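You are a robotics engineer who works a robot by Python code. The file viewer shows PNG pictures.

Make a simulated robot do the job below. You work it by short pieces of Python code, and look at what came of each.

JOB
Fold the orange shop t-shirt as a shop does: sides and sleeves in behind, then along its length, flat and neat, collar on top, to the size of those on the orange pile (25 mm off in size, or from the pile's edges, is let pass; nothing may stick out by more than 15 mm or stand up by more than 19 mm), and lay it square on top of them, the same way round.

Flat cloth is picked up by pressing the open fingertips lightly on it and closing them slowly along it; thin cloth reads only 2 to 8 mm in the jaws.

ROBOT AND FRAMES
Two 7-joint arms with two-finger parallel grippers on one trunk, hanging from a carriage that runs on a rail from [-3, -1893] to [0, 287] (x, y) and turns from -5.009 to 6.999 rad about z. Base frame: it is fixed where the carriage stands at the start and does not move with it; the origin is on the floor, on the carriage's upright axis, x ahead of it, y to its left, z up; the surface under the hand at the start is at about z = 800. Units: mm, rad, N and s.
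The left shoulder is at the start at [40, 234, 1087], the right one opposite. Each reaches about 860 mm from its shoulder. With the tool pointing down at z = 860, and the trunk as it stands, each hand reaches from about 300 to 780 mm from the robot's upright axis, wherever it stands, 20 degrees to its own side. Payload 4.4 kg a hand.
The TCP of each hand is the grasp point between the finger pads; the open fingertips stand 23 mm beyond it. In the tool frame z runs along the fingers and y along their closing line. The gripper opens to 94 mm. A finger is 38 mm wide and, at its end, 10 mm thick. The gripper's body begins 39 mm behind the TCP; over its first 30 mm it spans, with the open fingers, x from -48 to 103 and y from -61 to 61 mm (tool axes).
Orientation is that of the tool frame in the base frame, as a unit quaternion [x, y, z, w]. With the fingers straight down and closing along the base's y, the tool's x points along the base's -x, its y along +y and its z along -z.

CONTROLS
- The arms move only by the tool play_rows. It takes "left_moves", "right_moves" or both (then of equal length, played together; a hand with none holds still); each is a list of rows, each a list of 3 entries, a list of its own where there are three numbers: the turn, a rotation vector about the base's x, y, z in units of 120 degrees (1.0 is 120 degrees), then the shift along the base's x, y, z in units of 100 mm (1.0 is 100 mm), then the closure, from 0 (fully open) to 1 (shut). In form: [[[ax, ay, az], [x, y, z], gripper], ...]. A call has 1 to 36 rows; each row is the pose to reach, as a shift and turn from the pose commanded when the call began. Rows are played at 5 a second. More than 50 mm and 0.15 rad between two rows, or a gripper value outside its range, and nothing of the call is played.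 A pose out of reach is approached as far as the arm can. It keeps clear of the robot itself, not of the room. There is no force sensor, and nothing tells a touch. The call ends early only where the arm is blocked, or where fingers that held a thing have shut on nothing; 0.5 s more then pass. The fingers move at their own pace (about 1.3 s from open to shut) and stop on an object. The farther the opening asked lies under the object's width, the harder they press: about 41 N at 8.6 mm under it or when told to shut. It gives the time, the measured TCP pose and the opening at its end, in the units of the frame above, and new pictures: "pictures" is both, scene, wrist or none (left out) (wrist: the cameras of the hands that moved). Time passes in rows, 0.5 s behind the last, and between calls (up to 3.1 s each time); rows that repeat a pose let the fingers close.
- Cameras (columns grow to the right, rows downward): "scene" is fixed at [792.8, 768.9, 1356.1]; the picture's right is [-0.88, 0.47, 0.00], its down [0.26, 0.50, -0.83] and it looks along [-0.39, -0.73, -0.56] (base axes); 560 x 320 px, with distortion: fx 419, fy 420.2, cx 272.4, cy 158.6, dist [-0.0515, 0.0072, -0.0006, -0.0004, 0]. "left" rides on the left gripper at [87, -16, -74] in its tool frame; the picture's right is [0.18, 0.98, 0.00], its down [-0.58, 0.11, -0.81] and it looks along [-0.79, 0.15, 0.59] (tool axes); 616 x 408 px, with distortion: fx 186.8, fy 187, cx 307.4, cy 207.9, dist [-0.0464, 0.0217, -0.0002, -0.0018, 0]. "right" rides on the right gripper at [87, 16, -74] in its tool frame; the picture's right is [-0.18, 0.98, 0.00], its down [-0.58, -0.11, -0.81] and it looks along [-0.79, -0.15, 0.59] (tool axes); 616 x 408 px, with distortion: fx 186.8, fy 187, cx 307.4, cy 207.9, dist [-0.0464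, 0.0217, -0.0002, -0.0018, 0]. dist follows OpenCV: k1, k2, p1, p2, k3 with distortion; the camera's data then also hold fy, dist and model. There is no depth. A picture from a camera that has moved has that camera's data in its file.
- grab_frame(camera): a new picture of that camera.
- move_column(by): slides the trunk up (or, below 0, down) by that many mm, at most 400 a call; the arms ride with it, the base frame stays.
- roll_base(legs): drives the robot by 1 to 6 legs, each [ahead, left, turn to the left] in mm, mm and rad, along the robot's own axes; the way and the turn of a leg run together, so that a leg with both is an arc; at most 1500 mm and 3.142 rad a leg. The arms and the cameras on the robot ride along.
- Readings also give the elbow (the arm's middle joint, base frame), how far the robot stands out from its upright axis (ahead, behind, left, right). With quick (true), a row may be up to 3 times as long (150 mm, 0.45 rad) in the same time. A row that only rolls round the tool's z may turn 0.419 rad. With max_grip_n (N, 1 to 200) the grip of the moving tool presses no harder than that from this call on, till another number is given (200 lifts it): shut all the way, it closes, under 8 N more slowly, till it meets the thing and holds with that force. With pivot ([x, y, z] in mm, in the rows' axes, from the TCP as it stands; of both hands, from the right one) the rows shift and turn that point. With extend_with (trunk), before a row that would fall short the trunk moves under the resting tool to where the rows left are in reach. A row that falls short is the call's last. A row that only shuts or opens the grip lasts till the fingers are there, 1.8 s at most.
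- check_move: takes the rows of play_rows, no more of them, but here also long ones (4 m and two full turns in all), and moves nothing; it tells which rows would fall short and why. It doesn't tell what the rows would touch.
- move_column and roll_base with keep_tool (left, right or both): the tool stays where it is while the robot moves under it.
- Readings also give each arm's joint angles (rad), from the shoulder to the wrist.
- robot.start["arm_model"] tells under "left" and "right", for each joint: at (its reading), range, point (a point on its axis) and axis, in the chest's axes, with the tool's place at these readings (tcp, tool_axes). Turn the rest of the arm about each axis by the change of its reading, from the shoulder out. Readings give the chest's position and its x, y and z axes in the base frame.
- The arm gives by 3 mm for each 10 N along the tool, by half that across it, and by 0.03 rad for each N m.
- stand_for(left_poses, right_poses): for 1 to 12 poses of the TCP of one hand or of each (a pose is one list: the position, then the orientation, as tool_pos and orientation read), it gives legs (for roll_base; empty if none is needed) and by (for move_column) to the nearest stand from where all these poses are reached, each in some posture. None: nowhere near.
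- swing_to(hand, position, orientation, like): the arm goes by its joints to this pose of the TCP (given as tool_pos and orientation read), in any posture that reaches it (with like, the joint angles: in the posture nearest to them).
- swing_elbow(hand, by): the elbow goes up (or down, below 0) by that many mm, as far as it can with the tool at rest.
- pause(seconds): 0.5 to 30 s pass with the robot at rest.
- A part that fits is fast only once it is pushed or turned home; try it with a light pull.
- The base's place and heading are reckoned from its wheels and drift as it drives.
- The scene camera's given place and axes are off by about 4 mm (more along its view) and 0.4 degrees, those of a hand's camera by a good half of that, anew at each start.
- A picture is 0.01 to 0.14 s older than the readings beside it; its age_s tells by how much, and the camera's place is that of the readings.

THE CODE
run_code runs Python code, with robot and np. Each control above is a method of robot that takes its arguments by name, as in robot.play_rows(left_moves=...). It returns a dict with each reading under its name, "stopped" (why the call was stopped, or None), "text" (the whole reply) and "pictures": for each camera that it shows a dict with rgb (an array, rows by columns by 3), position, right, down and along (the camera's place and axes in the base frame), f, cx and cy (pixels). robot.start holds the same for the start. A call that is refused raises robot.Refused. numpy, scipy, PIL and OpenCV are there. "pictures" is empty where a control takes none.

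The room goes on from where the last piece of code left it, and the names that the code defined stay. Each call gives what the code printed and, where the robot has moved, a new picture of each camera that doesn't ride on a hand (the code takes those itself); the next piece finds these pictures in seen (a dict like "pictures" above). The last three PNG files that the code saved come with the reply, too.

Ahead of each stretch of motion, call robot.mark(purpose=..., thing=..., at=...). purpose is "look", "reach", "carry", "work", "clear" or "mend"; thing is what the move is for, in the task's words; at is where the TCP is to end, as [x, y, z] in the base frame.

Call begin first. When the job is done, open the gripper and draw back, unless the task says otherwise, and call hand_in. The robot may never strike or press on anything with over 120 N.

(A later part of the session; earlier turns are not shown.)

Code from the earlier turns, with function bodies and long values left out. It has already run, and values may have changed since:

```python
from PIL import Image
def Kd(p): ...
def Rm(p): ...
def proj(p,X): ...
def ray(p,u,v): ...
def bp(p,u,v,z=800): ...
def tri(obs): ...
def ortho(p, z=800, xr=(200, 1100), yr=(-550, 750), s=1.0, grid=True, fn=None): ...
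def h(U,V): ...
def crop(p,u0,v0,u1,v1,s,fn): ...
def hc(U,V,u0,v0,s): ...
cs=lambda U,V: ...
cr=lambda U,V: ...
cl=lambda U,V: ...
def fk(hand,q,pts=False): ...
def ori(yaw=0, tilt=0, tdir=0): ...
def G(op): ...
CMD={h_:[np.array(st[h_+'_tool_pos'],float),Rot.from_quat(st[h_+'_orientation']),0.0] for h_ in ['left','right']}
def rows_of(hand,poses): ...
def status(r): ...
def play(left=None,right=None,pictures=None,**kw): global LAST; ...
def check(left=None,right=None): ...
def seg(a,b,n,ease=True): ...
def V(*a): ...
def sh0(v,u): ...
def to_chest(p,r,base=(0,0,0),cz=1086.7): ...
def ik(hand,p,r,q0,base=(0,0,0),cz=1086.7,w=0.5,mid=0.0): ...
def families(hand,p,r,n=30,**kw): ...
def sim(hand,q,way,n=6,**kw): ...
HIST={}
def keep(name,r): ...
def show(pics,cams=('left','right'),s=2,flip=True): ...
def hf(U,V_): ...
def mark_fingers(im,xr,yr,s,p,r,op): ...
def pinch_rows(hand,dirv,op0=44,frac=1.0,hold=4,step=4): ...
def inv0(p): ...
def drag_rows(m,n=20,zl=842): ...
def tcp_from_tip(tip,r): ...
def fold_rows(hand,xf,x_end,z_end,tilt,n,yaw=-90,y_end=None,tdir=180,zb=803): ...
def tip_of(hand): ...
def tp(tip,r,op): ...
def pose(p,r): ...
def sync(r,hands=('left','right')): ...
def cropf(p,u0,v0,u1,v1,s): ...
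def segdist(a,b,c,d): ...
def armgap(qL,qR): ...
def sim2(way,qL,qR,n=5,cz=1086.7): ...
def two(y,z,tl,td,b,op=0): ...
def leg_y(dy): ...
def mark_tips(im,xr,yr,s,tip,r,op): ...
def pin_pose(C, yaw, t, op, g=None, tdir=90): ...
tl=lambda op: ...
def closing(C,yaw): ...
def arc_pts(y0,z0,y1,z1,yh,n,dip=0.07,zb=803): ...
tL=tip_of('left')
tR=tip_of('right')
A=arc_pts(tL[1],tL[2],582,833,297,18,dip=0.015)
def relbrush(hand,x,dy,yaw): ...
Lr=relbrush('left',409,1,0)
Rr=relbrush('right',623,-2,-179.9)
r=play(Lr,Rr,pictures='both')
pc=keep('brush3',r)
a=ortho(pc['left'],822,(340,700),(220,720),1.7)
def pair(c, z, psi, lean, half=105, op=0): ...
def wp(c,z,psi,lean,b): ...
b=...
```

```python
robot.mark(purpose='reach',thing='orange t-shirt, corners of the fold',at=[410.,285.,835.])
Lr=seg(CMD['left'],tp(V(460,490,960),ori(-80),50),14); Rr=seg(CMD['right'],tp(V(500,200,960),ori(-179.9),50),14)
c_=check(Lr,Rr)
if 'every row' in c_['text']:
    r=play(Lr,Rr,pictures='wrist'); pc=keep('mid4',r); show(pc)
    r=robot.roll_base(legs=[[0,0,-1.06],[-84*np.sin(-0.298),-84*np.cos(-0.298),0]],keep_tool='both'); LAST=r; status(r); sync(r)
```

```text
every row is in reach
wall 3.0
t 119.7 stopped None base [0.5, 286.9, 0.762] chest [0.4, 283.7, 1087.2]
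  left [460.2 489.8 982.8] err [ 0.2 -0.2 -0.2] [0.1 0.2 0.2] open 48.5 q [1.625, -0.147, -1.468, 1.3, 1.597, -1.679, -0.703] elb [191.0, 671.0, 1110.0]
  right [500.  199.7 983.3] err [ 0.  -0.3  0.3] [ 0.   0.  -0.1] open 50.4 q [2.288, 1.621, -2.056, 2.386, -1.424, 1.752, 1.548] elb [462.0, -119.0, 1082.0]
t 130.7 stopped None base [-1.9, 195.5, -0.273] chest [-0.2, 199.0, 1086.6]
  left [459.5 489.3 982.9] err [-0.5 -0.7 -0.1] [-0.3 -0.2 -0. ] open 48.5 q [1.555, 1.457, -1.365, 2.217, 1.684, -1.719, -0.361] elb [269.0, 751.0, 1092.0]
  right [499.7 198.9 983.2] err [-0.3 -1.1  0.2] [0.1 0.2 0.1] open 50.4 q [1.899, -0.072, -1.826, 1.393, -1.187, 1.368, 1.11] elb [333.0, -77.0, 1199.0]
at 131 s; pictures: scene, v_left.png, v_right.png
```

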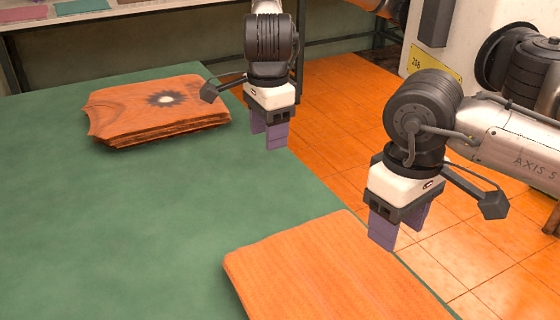

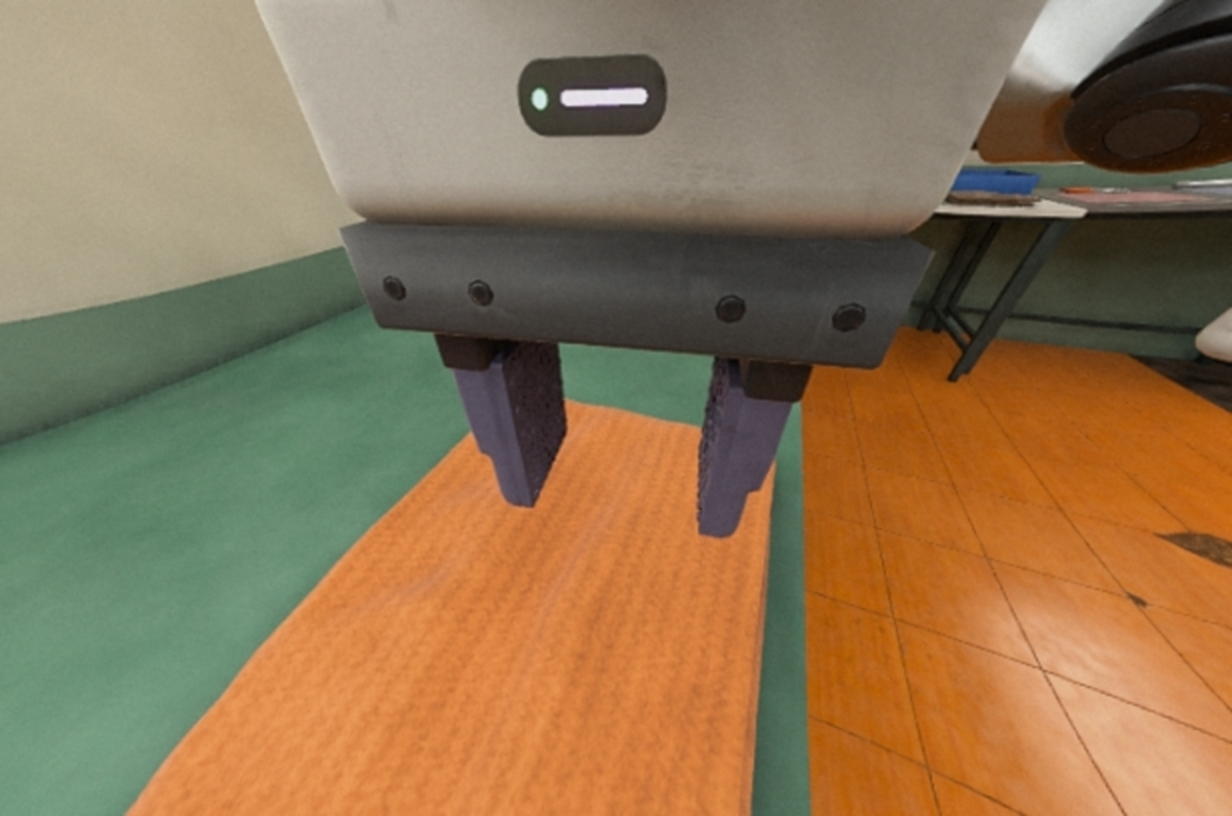

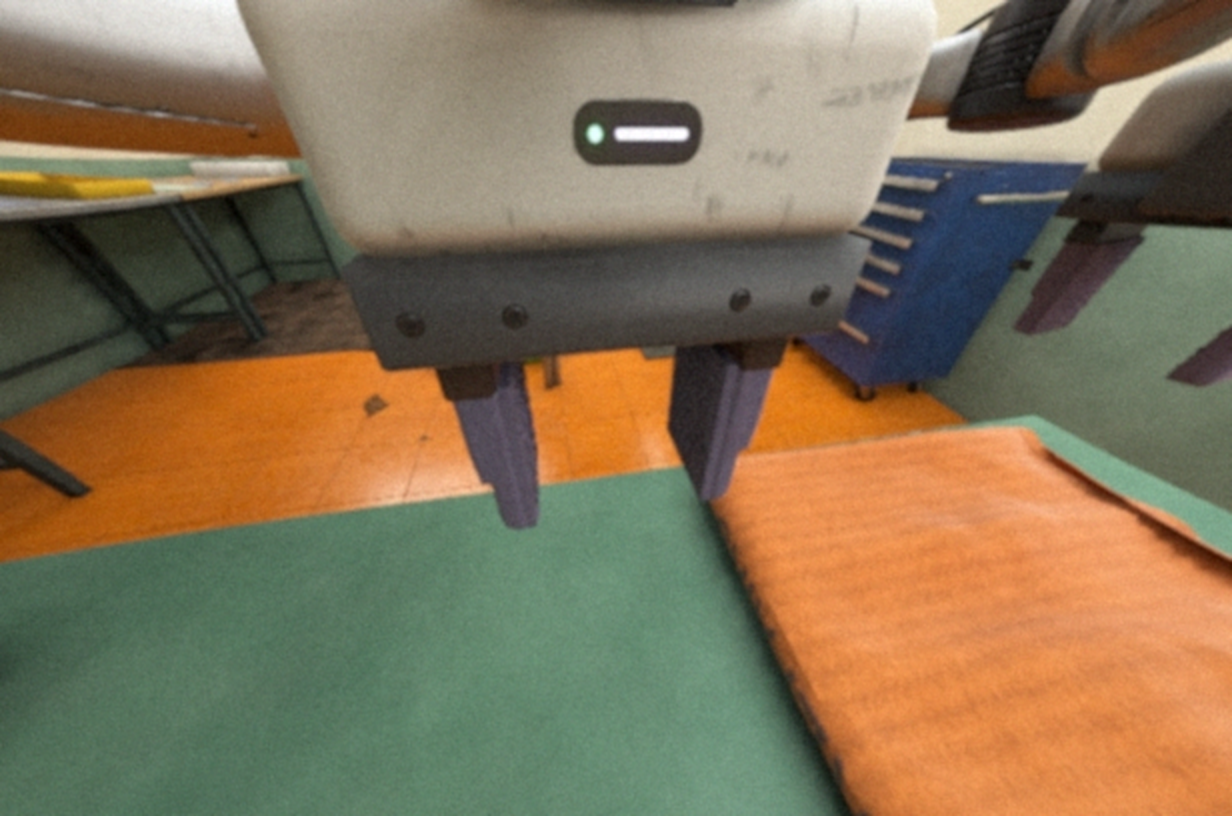

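```python
def low_pose(C,yaw,t,op,g=None,tdir=90):
    # C: inner edge of the lower fingertip
    e=V(np.cos(np.radians(tdir))*np.cos(np.radians(t)),np.sin(np.radians(tdir))*np.cos(np.radians(t)),np.sin(np.radians(t)))
    r=ori(yaw,t,tdir); return (tcp_from_tip(np.array(C)+e*op/2,r),r,G(op) if g is None else g)
gl=low_pose(V(618,262,822),-179.9,45,58); gr=low_pose(V(411,262,822),-179.9,45,58)
def bez(a,mid,b,n):
    out=seg(a,b,n); res=[]
    for i,(p,q,g) in enumerate(out):
        s=(i+1)/n; s=0.5*s+0.5*(3*s*s-2*s**3)
        res.append(((1-s)**2*np.array(a[0])+2*s*(1-s)*np.array(mid)+s*s*np.array(b[0]),q,g))
    return res
Lr=bez(CMD['left'],V(650,330,1000),gl,20); Rr=bez(CMD['right'],V(410,190,950),gr,20)
c_=check(Lr,Rr)
if 'every row' in c_['text']:
    r=play(Lr,Rr,pictures='both'); pc=keep('pre4',r); show(pc)
    a=ortho(pc['left'],818,(340,700),(200,480),2.2); b=ortho(pc['right'],818,(340,700),(200,480),2.2)
    Image.fromarray(np.hstack([a,b])).save('a.png')
```

```text
every row is in reach
wall 4.3
t 135.1 stopped None base [-1.9, 195.4, -0.273] chest [-0.1, 198.9, 1086.9]
  left [617.5 265.8 858.9] err [-0.5 -0.4  0.1] [-0.1  0.2 -0. ] open 57.6 q [1.679, 0.335, -2.11, 1.326, 1.529, -1.847, -1.939] elb [476.0, 412.0, 1110.0]
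  right [411.  266.  859.1] err [ 0.  -0.2  0.3] [-0.1 -0.3  0.2] open 56.4 q [1.485, 0.136, -1.801, 1.794, -1.511, 0.586, 1.288] elb [331.0, -156.0, 1048.0]
at 135 s; pictures: scene, v_left.png, v_right.png, a.png
```

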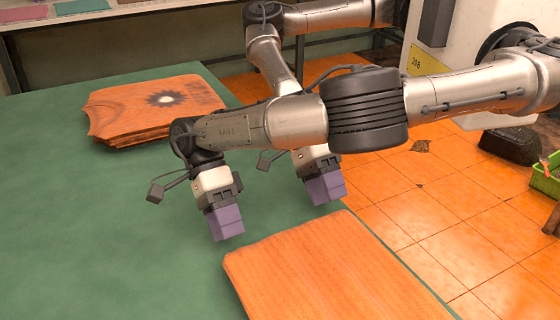

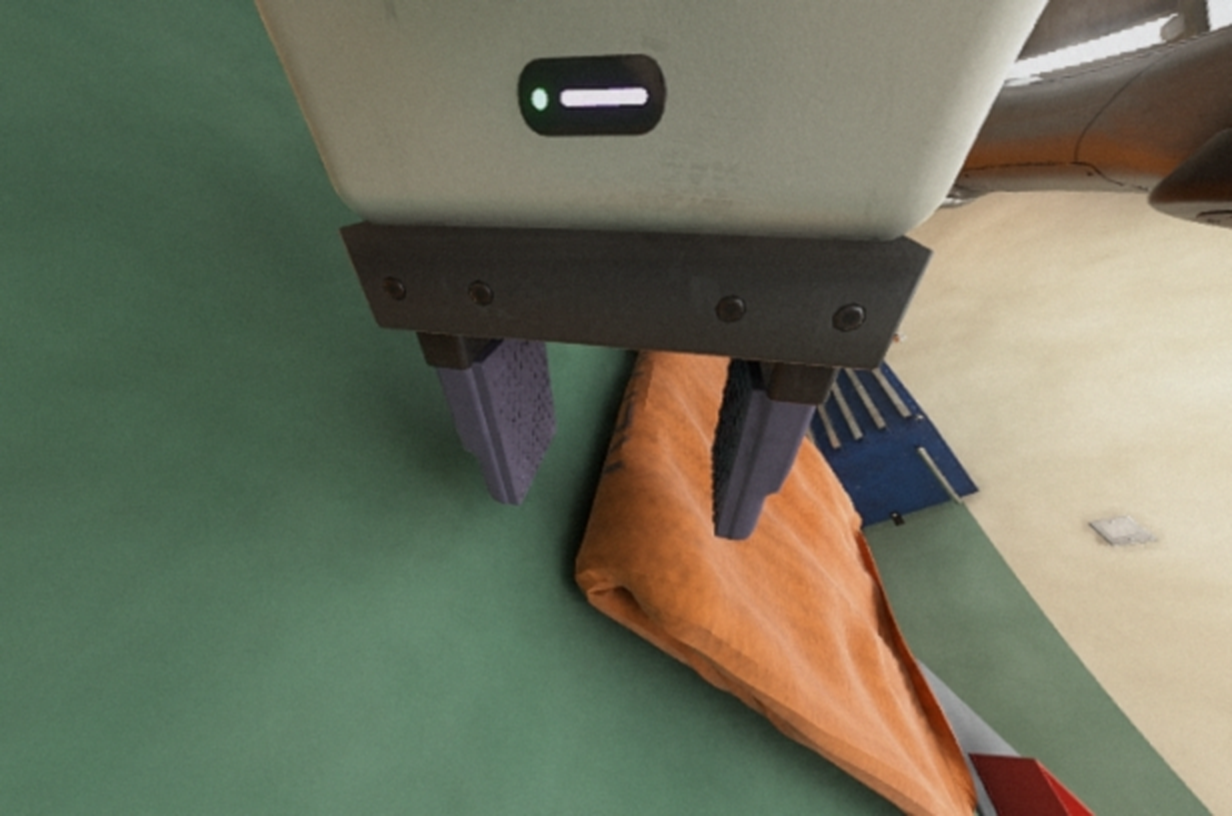

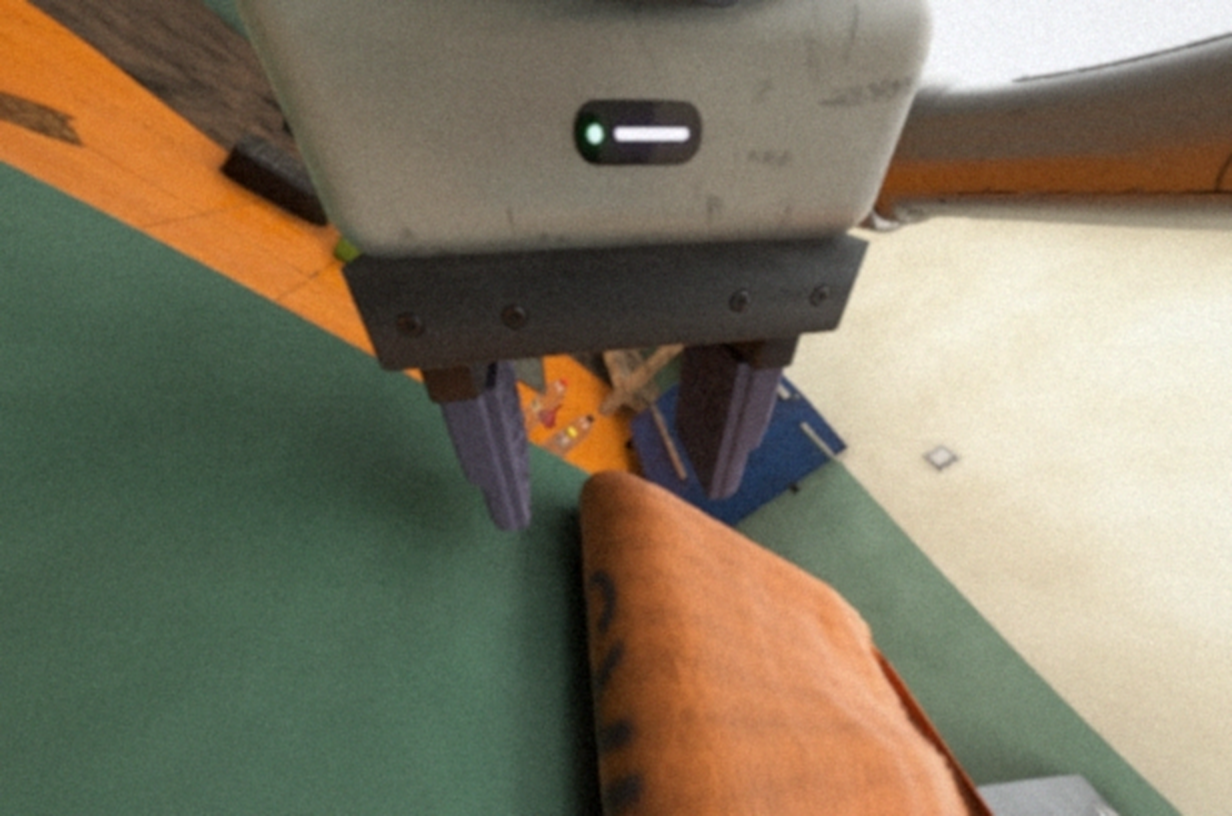

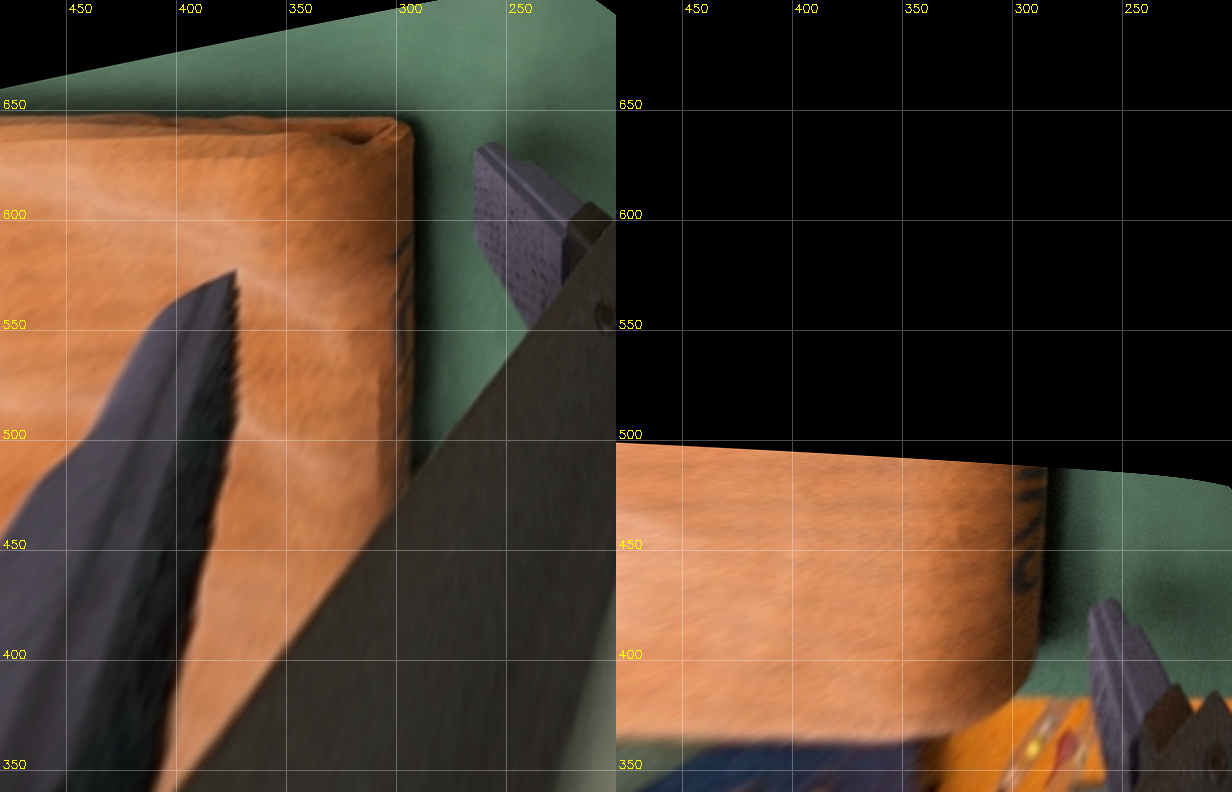

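```python
def bpx(p,u,v,x):
    r=ray(p,u,v); t=(x-p['position'][0])/r[0]; return p['position']+t*r
for U,V_ in [(582,530),(581,500),(595,476),(620,472),(660,490),(720,522),(800,572),(850,605)]:
    print([bpx(pc['right'],*hf(U,V_),x).round() for x in (392,411)])
print()
for U,V_ in [(577,575),(600,575),(625,585),(650,612),(700,645),(760,690),(850,745),(590,603),(680,660)]:
    print([bpx(pc['left'],*hf(U,V_),x).round() for x in (644,)])
```

```text
[array([392., 314., 793.]), array([411., 294., 813.])]
[array([392., 299., 810.]), array([411., 282., 826.])]
[array([392., 294., 824.]), array([411., 278., 838.])]
[array([392., 301., 832.]), array([411., 284., 844.])]
[array([392., 326., 834.]), array([411., 304., 846.])]
[array([392., 374., 835.]), array([411., 343., 847.])]
[array([392., 476., 832.]), array([411., 427., 845.])]
[array([392., 581., 828.]), array([411., 513., 841.])]

[array([644., 291., 823.])]
[array([644., 295., 830.])]
[array([644., 303., 833.])]
[array([644., 320., 829.])]
[array([644., 347., 830.])]
[array([644., 389., 827.])]
[array([644., 452., 832.])]
[array([644., 306., 813.])]
[array([644., 355., 813.])]
at 135 s; pictures: none, as the robot has not moved
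```

```python
CL=V(618,299,808.5); CR=V(411,295,808.5)
def appr(hand,C):
    a=seg(CMD[hand],low_pose(C+[0,-20,0.5],-179.9,45,58),3,False); a+=seg(a[-1],low_pose(C,-179.9,45,58),4,False); return a
def clos(C):
    a=[low_pose(C,-179.9,45,o) for o in (54,50,46,42,38,34,30,26,22,18)]
    return a+[low_pose(C+[0,0,1],-179.9,45,13,1.0)]*3
Lr=appr('left',CL)+clos(CL); Rr=appr('right',CR)+clos(CR)
c_=check(Lr,Rr)
robot.mark(purpose='reach',thing='orange t-shirt, grip the corners of the fold',at=Rr[-1][0].tolist())
if 'every row' in c_['text']:
    r=play(Lr,Rr,pictures='both'); pc=keep('pinch4',r); show(pc)
```

```text
every row is in reach
wall 94.8
t 139.5 stopped None base [-1.9, 195.4, -0.273] chest [-0.1, 199.2, 1087.5]
  left [617.9 287.6 830.7] err [-0.1  0.3  0.3] [0.  0.2 0.2] open 6.7 q [1.649, 0.363, -2.15, 1.337, 1.504, -1.794, -1.932] elb [476.0, 424.0, 1099.0]
  right [410.6 283.9 830.8] err [-0.4  0.6  0.4] [-0.1 -0.2  0.1] open 7.0 q [1.442, 0.084, -1.836, 1.737, -1.555, 0.552, 1.297] elb [334.0, -137.0, 1031.0]
at 140 s; pictures: scene, v_left.png, v_right.png
```

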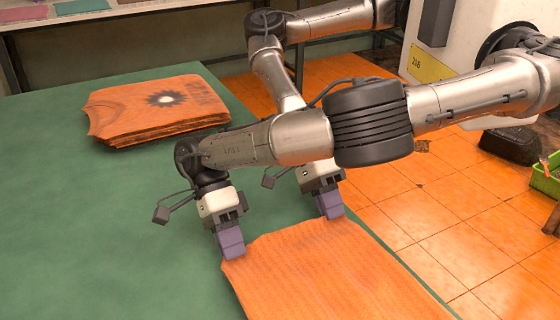

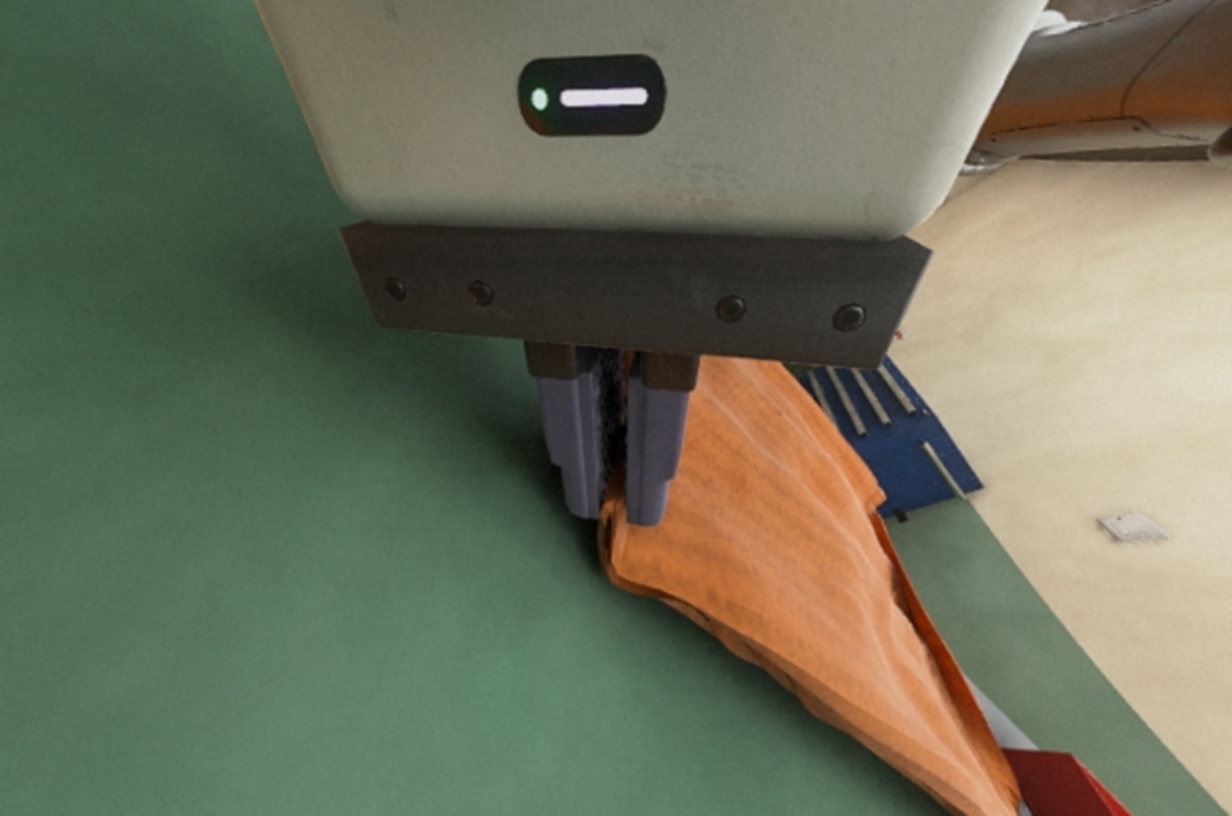

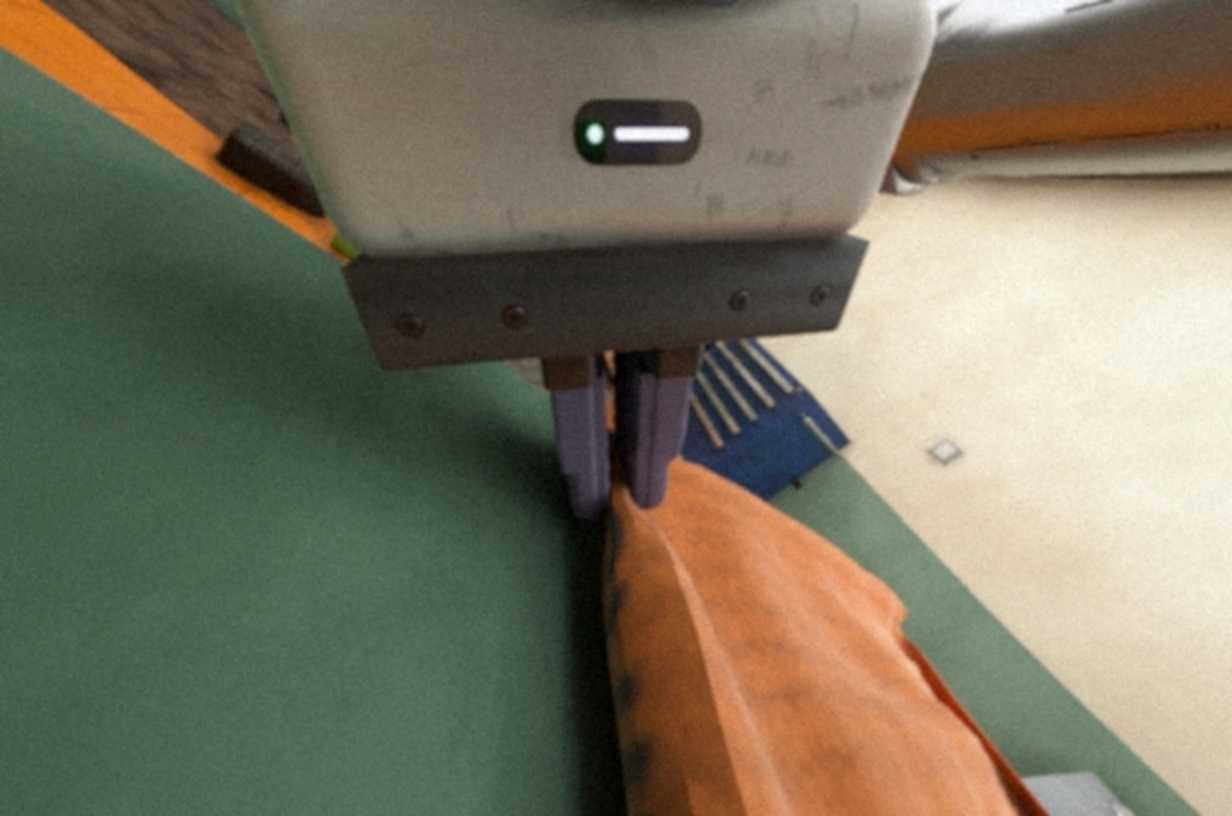

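```python
tL=tip_of('left');tR=tip_of('right'); print(tL,tR)
n=24; Lr=[];Rr=[]
for i in range(1,n+1):
    s=i/n; s=0.35*s+0.65*(3*s*s-2*s**3)
    dy=70*2*s*(1-s)+25*s*s; dz=385*s
    r_=ori(-179.9,45*(1-s),90)
    Lr.append(tp(tL+[1*s,dy,dz],r_,0)); Rr.append(tp(tR+[-1*s,dy,dz],r_,0))
c_=check(Lr,Rr)
robot.mark(purpose='carry',thing='orange t-shirt, onto the orange pile',at=[440.,-372.,895.])
if 'every row' in c_['text']:
    r=play(Lr,Rr,pictures='both'); pc=keep('lift4',r); show(pc,['left','right','scene'])
```

```text
[618.         303.59619408 814.09619408] [411.         299.59619408 814.09619408]
every row is in reach
wall 170.8
t 145.3 stopped None base [-1.9, 195.4, -0.273] chest [-0.3, 199.0, 1086.7]
  left [ 619.4  329.  1221.9] err [ 0.4  0.4 -0.2] [0. 0. 0.] open 6.0 q [2.204, 0.663, -1.784, 1.255, 1.991, -1.897, -2.262] elb [403.0, 545.0, 1267.0]
  right [ 409.3  324.7 1222.1] err [-0.7  0.1  0. ] [-0.1  0.1  0. ] open 6.2 q [2.246, -0.335, -1.466, 1.044, -0.948, 1.765, 1.206] elb [273.0, 39.0, 1304.0]
at 146 s; pictures: scene, v_left.png, v_right.png, v_scene.png
```

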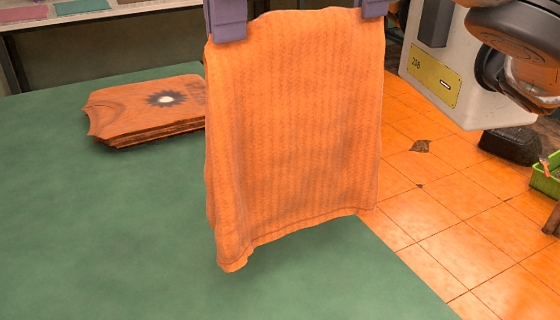

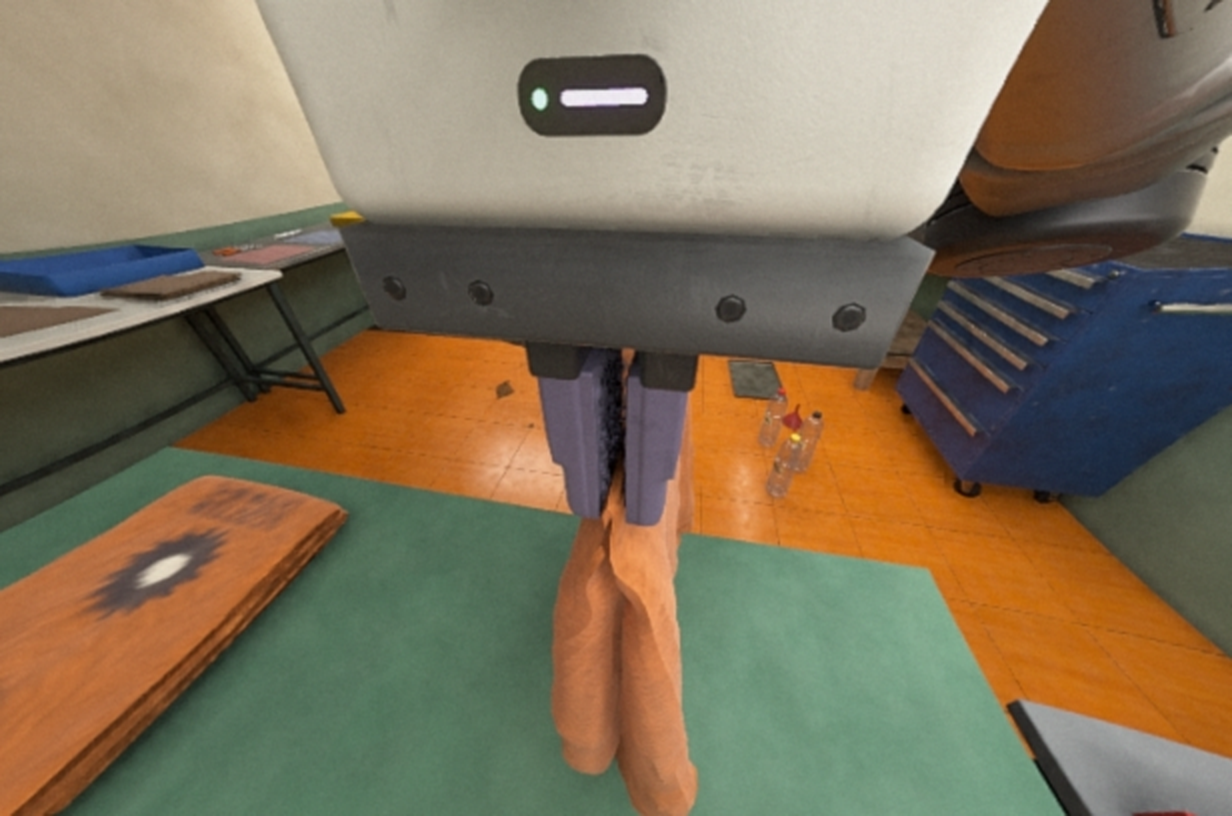

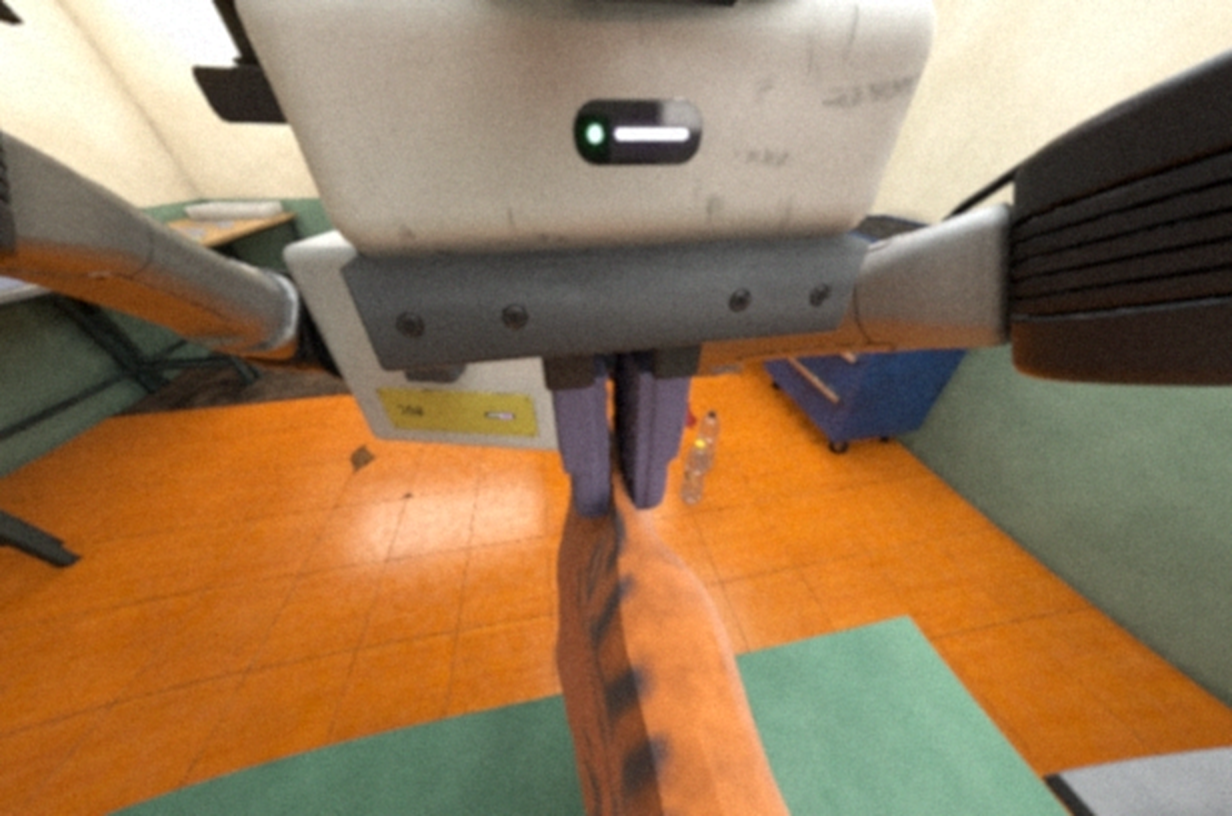

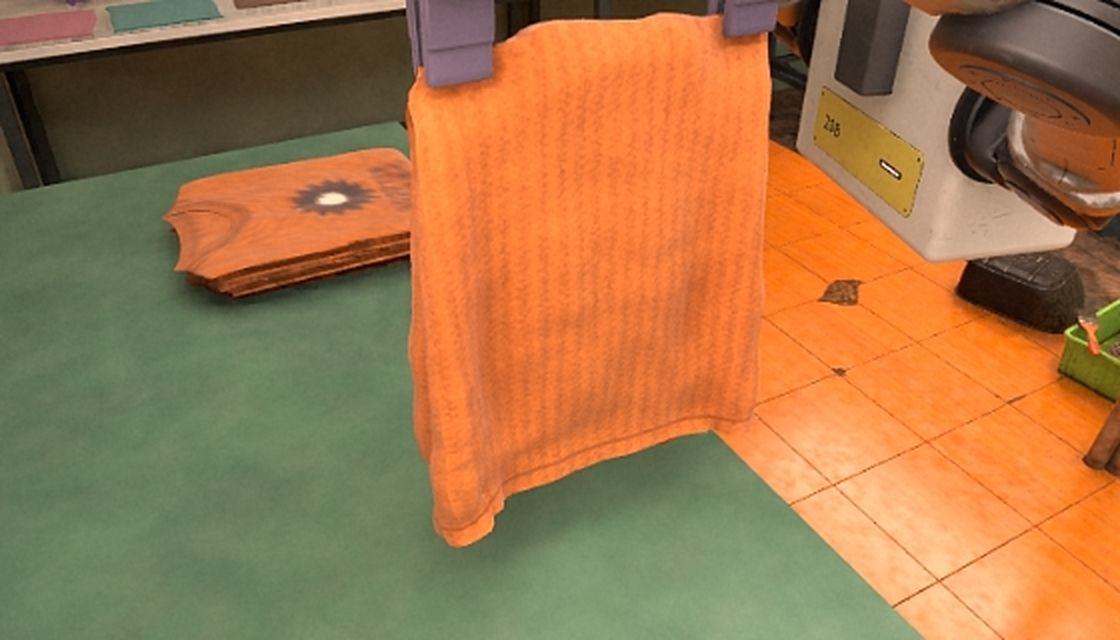

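```python
S5,L5=pc['scene'],pc['left']
print(tri([(S5,*h(455,546)),(L5,*hf(660,818))]))
tL=tip_of('left');tR=tip_of('right'); c0=(tL+tR)/2; half=np.linalg.norm((tL-tR)[:2])/2; ps0=np.degrees(np.arctan2(*(tL-tR)[1::-1])); print(c0,half,ps0)
def pair2(c,z,psi,lean,op=0,dpsi=0.):
    d=V(np.cos(np.radians(psi+dpsi)),np.sin(np.radians(psi+dpsi)))
    r=ori(-179.9+psi,lean,90+psi)
    return (tp(V(*(np.array(c)+half*d),z),r,op),tp(V(*(np.array(c)-half*d),z),r,op))
n=24;Lr=[];Rr=[]
for i in range(1,n+1):
    s=i/n; s=0.15*s+0.85*(3*s*s-2*s**3)
    c=c0*(1-s)+V(680,199,1235)*s
    a,b=pair2(c[:2],c[2],89*s,-40*s,dpsi=ps0*(1-s)); Lr.append(a);Rr.append(b)
c_=check(Lr,Rr)
if 'every row' in c_['text']:
    r=play(Lr,Rr)
    r=robot.roll_base(legs=[[0,0,0.272]],keep_tool='both'); LAST=r; status(r); sync(r)
```

```text
(array([661.6763066 , 371.50878735, 873.70064102]), [array([-1.9,  0.6]), array([-0.5,  2.7])])
[ 514.5         326.59619408 1199.09619408] 104.51913700370856 1.0964360839930283
every row is in reach
wall 129.7
t 151.3 stopped None base [-1.9, 195.4, -0.273] chest [-0.3, 199.2, 1086.4]
  left [ 667.   304.2 1251.9] err [-0.   0.4 -0.7] [ 0.2 -0.   0. ] open 5.0 q [2.365, 0.682, -1.963, 1.497, 1.567, -1.375, -0.567] elb [374.0, 561.0, 1298.0]
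  right [ 663.1   95.1 1252.1] err [-0.3  0.3 -0.5] [0.3 0.1 0.1] open 5.8 q [2.112, -0.052, -1.66, 0.841, -1.517, 1.29, -0.883] elb [299.0, -74.0, 1276.0]
t 154.6 stopped None base [2.4, 199.4, -0.002] chest [0.1, 198.8, 1087.5]
  left [ 667.7  302.3 1252.2] err [ 0.7 -1.5 -0.4] [-0.1 -0.  -0.1] open 5.0 q [2.232, 0.325, -1.864, 1.21, 1.656, -1.264, -0.707] elb [333.0, 525.0, 1304.0]
  right [ 662.8   93.7 1252. ] err [-0.6 -1.1 -0.6] [0.1 0.2 0.2] open 5.8 q [2.175, 0.347, -1.744, 1.232, -1.59, 1.358, -0.663] elb [342.0, -133.0, 1289.1]
at 155 s; pictures: scene
```

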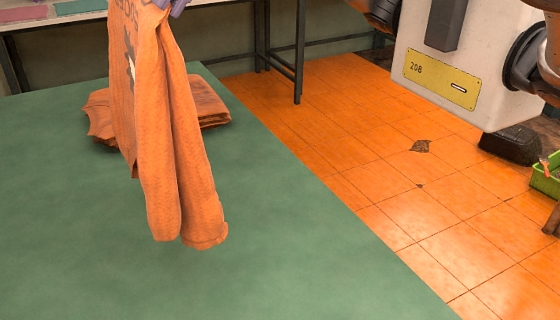

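```python
pc={c:robot.grab_frame(camera=c)['pictures'][c] for c in ['left','right','scene']}; HIST['turn4']=pc; show(pc)
crop(pc['scene'],70,0,270,270,4,'c1.png')
```

```text
at 155 s; pictures: v_left.png, v_right.png, c1.png
```

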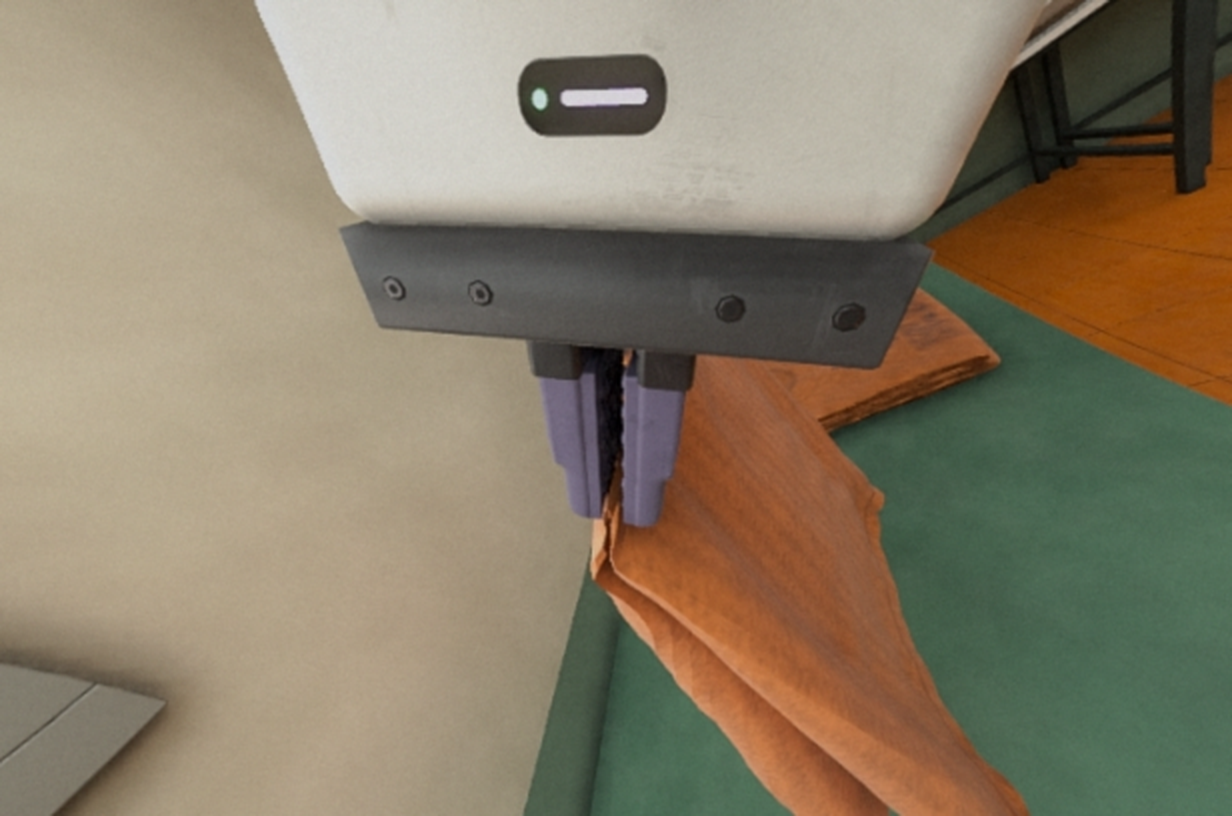

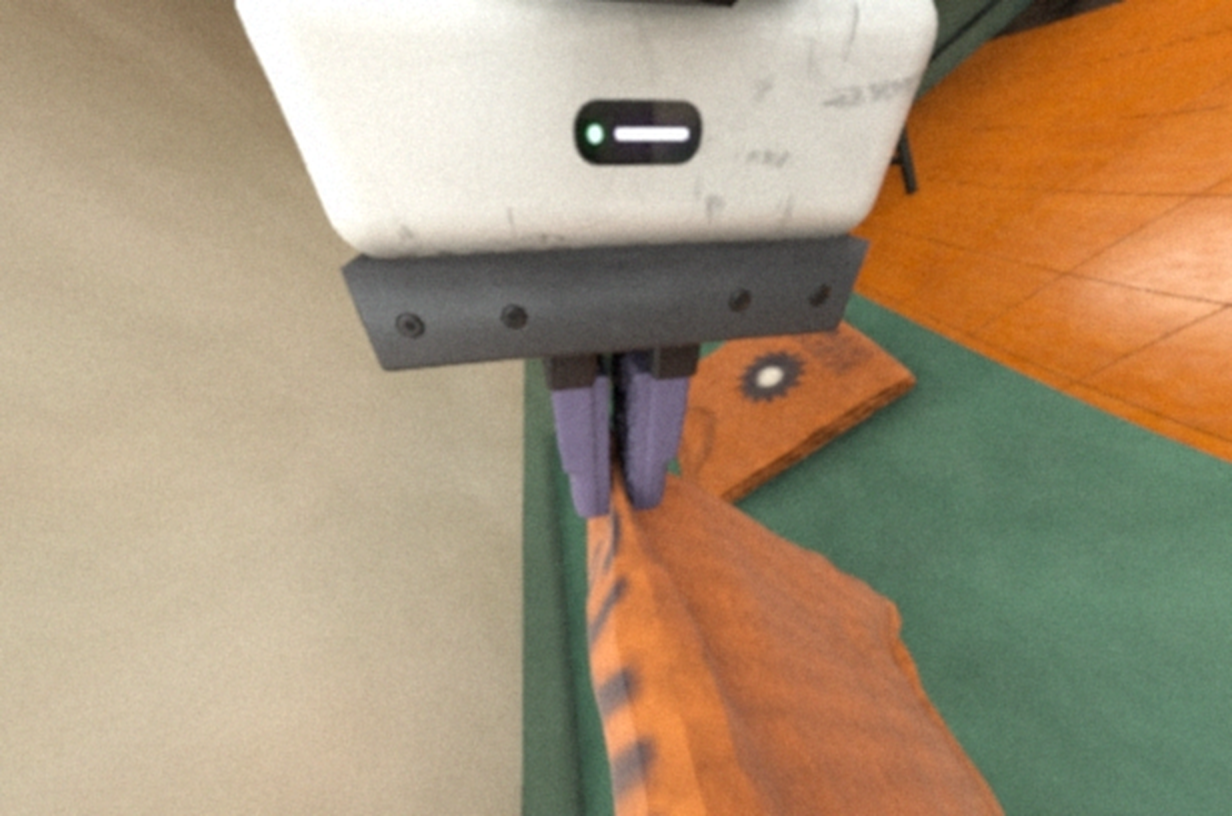

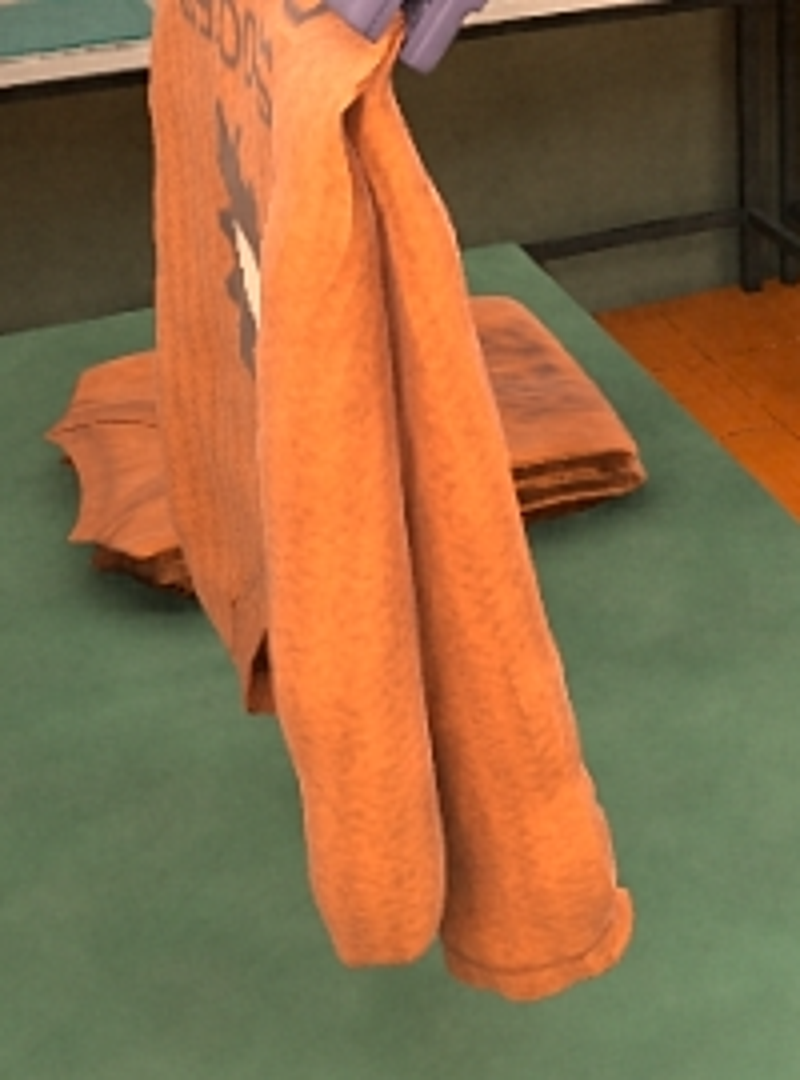

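```python
def bpy(p,u,v,y):
    r=ray(p,u,v); t=(y-p['position'][1])/r[1]; return p['position']+t*r
S6=pc['scene']
for nm,(U,V_) in dict(sh=(390,963),hem=(530,998),hem2=(625,930),far=(260,712)).items():
    print(nm,[bpy(S6,*hc(U,V_,70,0,4),y).round() for y in ((315,325) if nm!='far' else (125,275,75))])
print('sun',bp(pc['right'],*hf(770,377),858), tri([(pc['right'],*hf(770,377)),cs(637,296)]))
print('sun L', bp(HIST['lift4']['left'],*hf(165,569),858))
print('sun L pre3', bp(HIST['pre3']['left'],*hf(1048,326),858))
a=ortho(pc['right'],852,(400,820),(-460,-90),2); b=ortho(HIST['lift4']['left'],852,(400,820),(-460,-90),2)
Image.fromarray(np.hstack([a,b])).save('a.png')
```

```text
sh [array([726., 315., 921.]), array([727., 325., 930.])]
hem [array([677., 315., 879.]), array([679., 325., 889.])]
hem2 [array([636., 315., 897.]), array([639., 325., 907.])]
far [array([732., 125., 910.]), array([ 746.,  275., 1014.]), array([728.,  75., 875.])]
sun [ 572.99276425 -263.12889219  858.        ] (array([ 573.66246007, -258.31655894,  863.01710823]), [array([ 0., -0.]), array([0., 0.])])
sun L [ 571.93647072 -250.96123768  858.        ]
sun L pre3 [ 554.87399056 -269.01215945  858.        ]
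at 155 s; pictures: a.png
```

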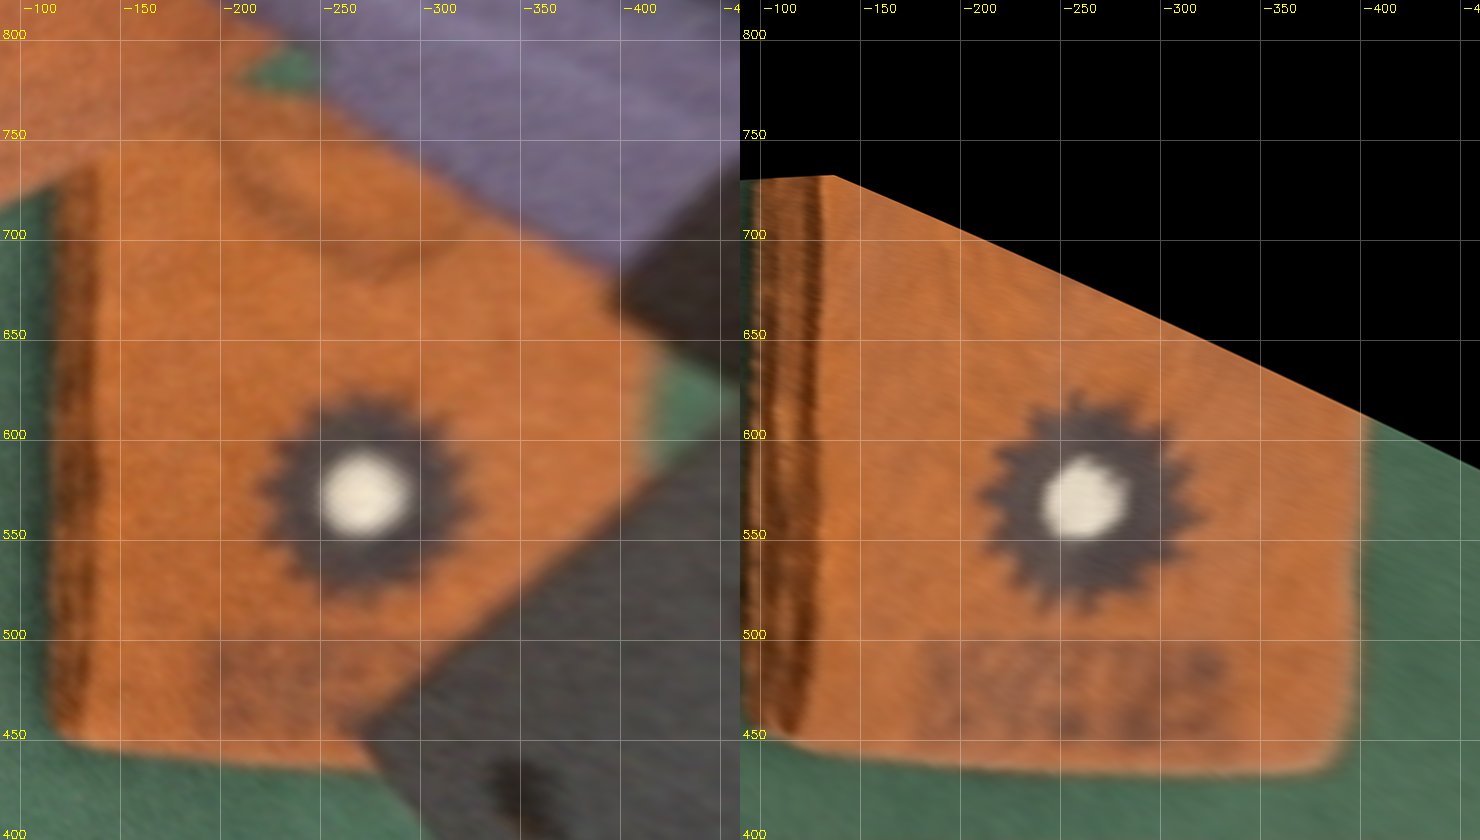

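```python
r=robot.roll_base(legs=[leg_y(-466)]); LAST=r; status(r); sync(r)
pc={c:robot.grab_frame(camera=c)['pictures'][c] for c in ['left','right','scene']}; HIST['over4']=pc; show(pc)
crop(pc['scene'],60,0,270,170,6,'c1.png')
print(tip_of('left'),tip_of('right'))
```

```text
t 158.2 stopped None base [-2.1, -266.7, 0.006] chest [-0.4, -266.3, 1087.5]
  left [ 667.  -161.6 1252.1] err [-7.000e-01 -4.639e+02 -1.000e-01] [ 0.1 -0.   0.2] open 5.0 q [2.232, 0.325, -1.866, 1.211, 1.656, -1.264, -0.705] elb [332.0, 59.0, 1303.9]
  right [ 662.4 -370.1 1251.7] err [-4.000e-01 -4.638e+02 -3.000e-01] [0.  0.1 0.2] open 5.8 q [2.175, 0.347, -1.744, 1.234, -1.59, 1.358, -0.663] elb [342.0, -598.0, 1289.0]
[ 681.78920761 -161.82238995 1234.48665616] [ 677.07913611 -370.23836666 1233.99396098]
at 159 s; pictures: scene, v_left.png, v_right.png, c1.png
```

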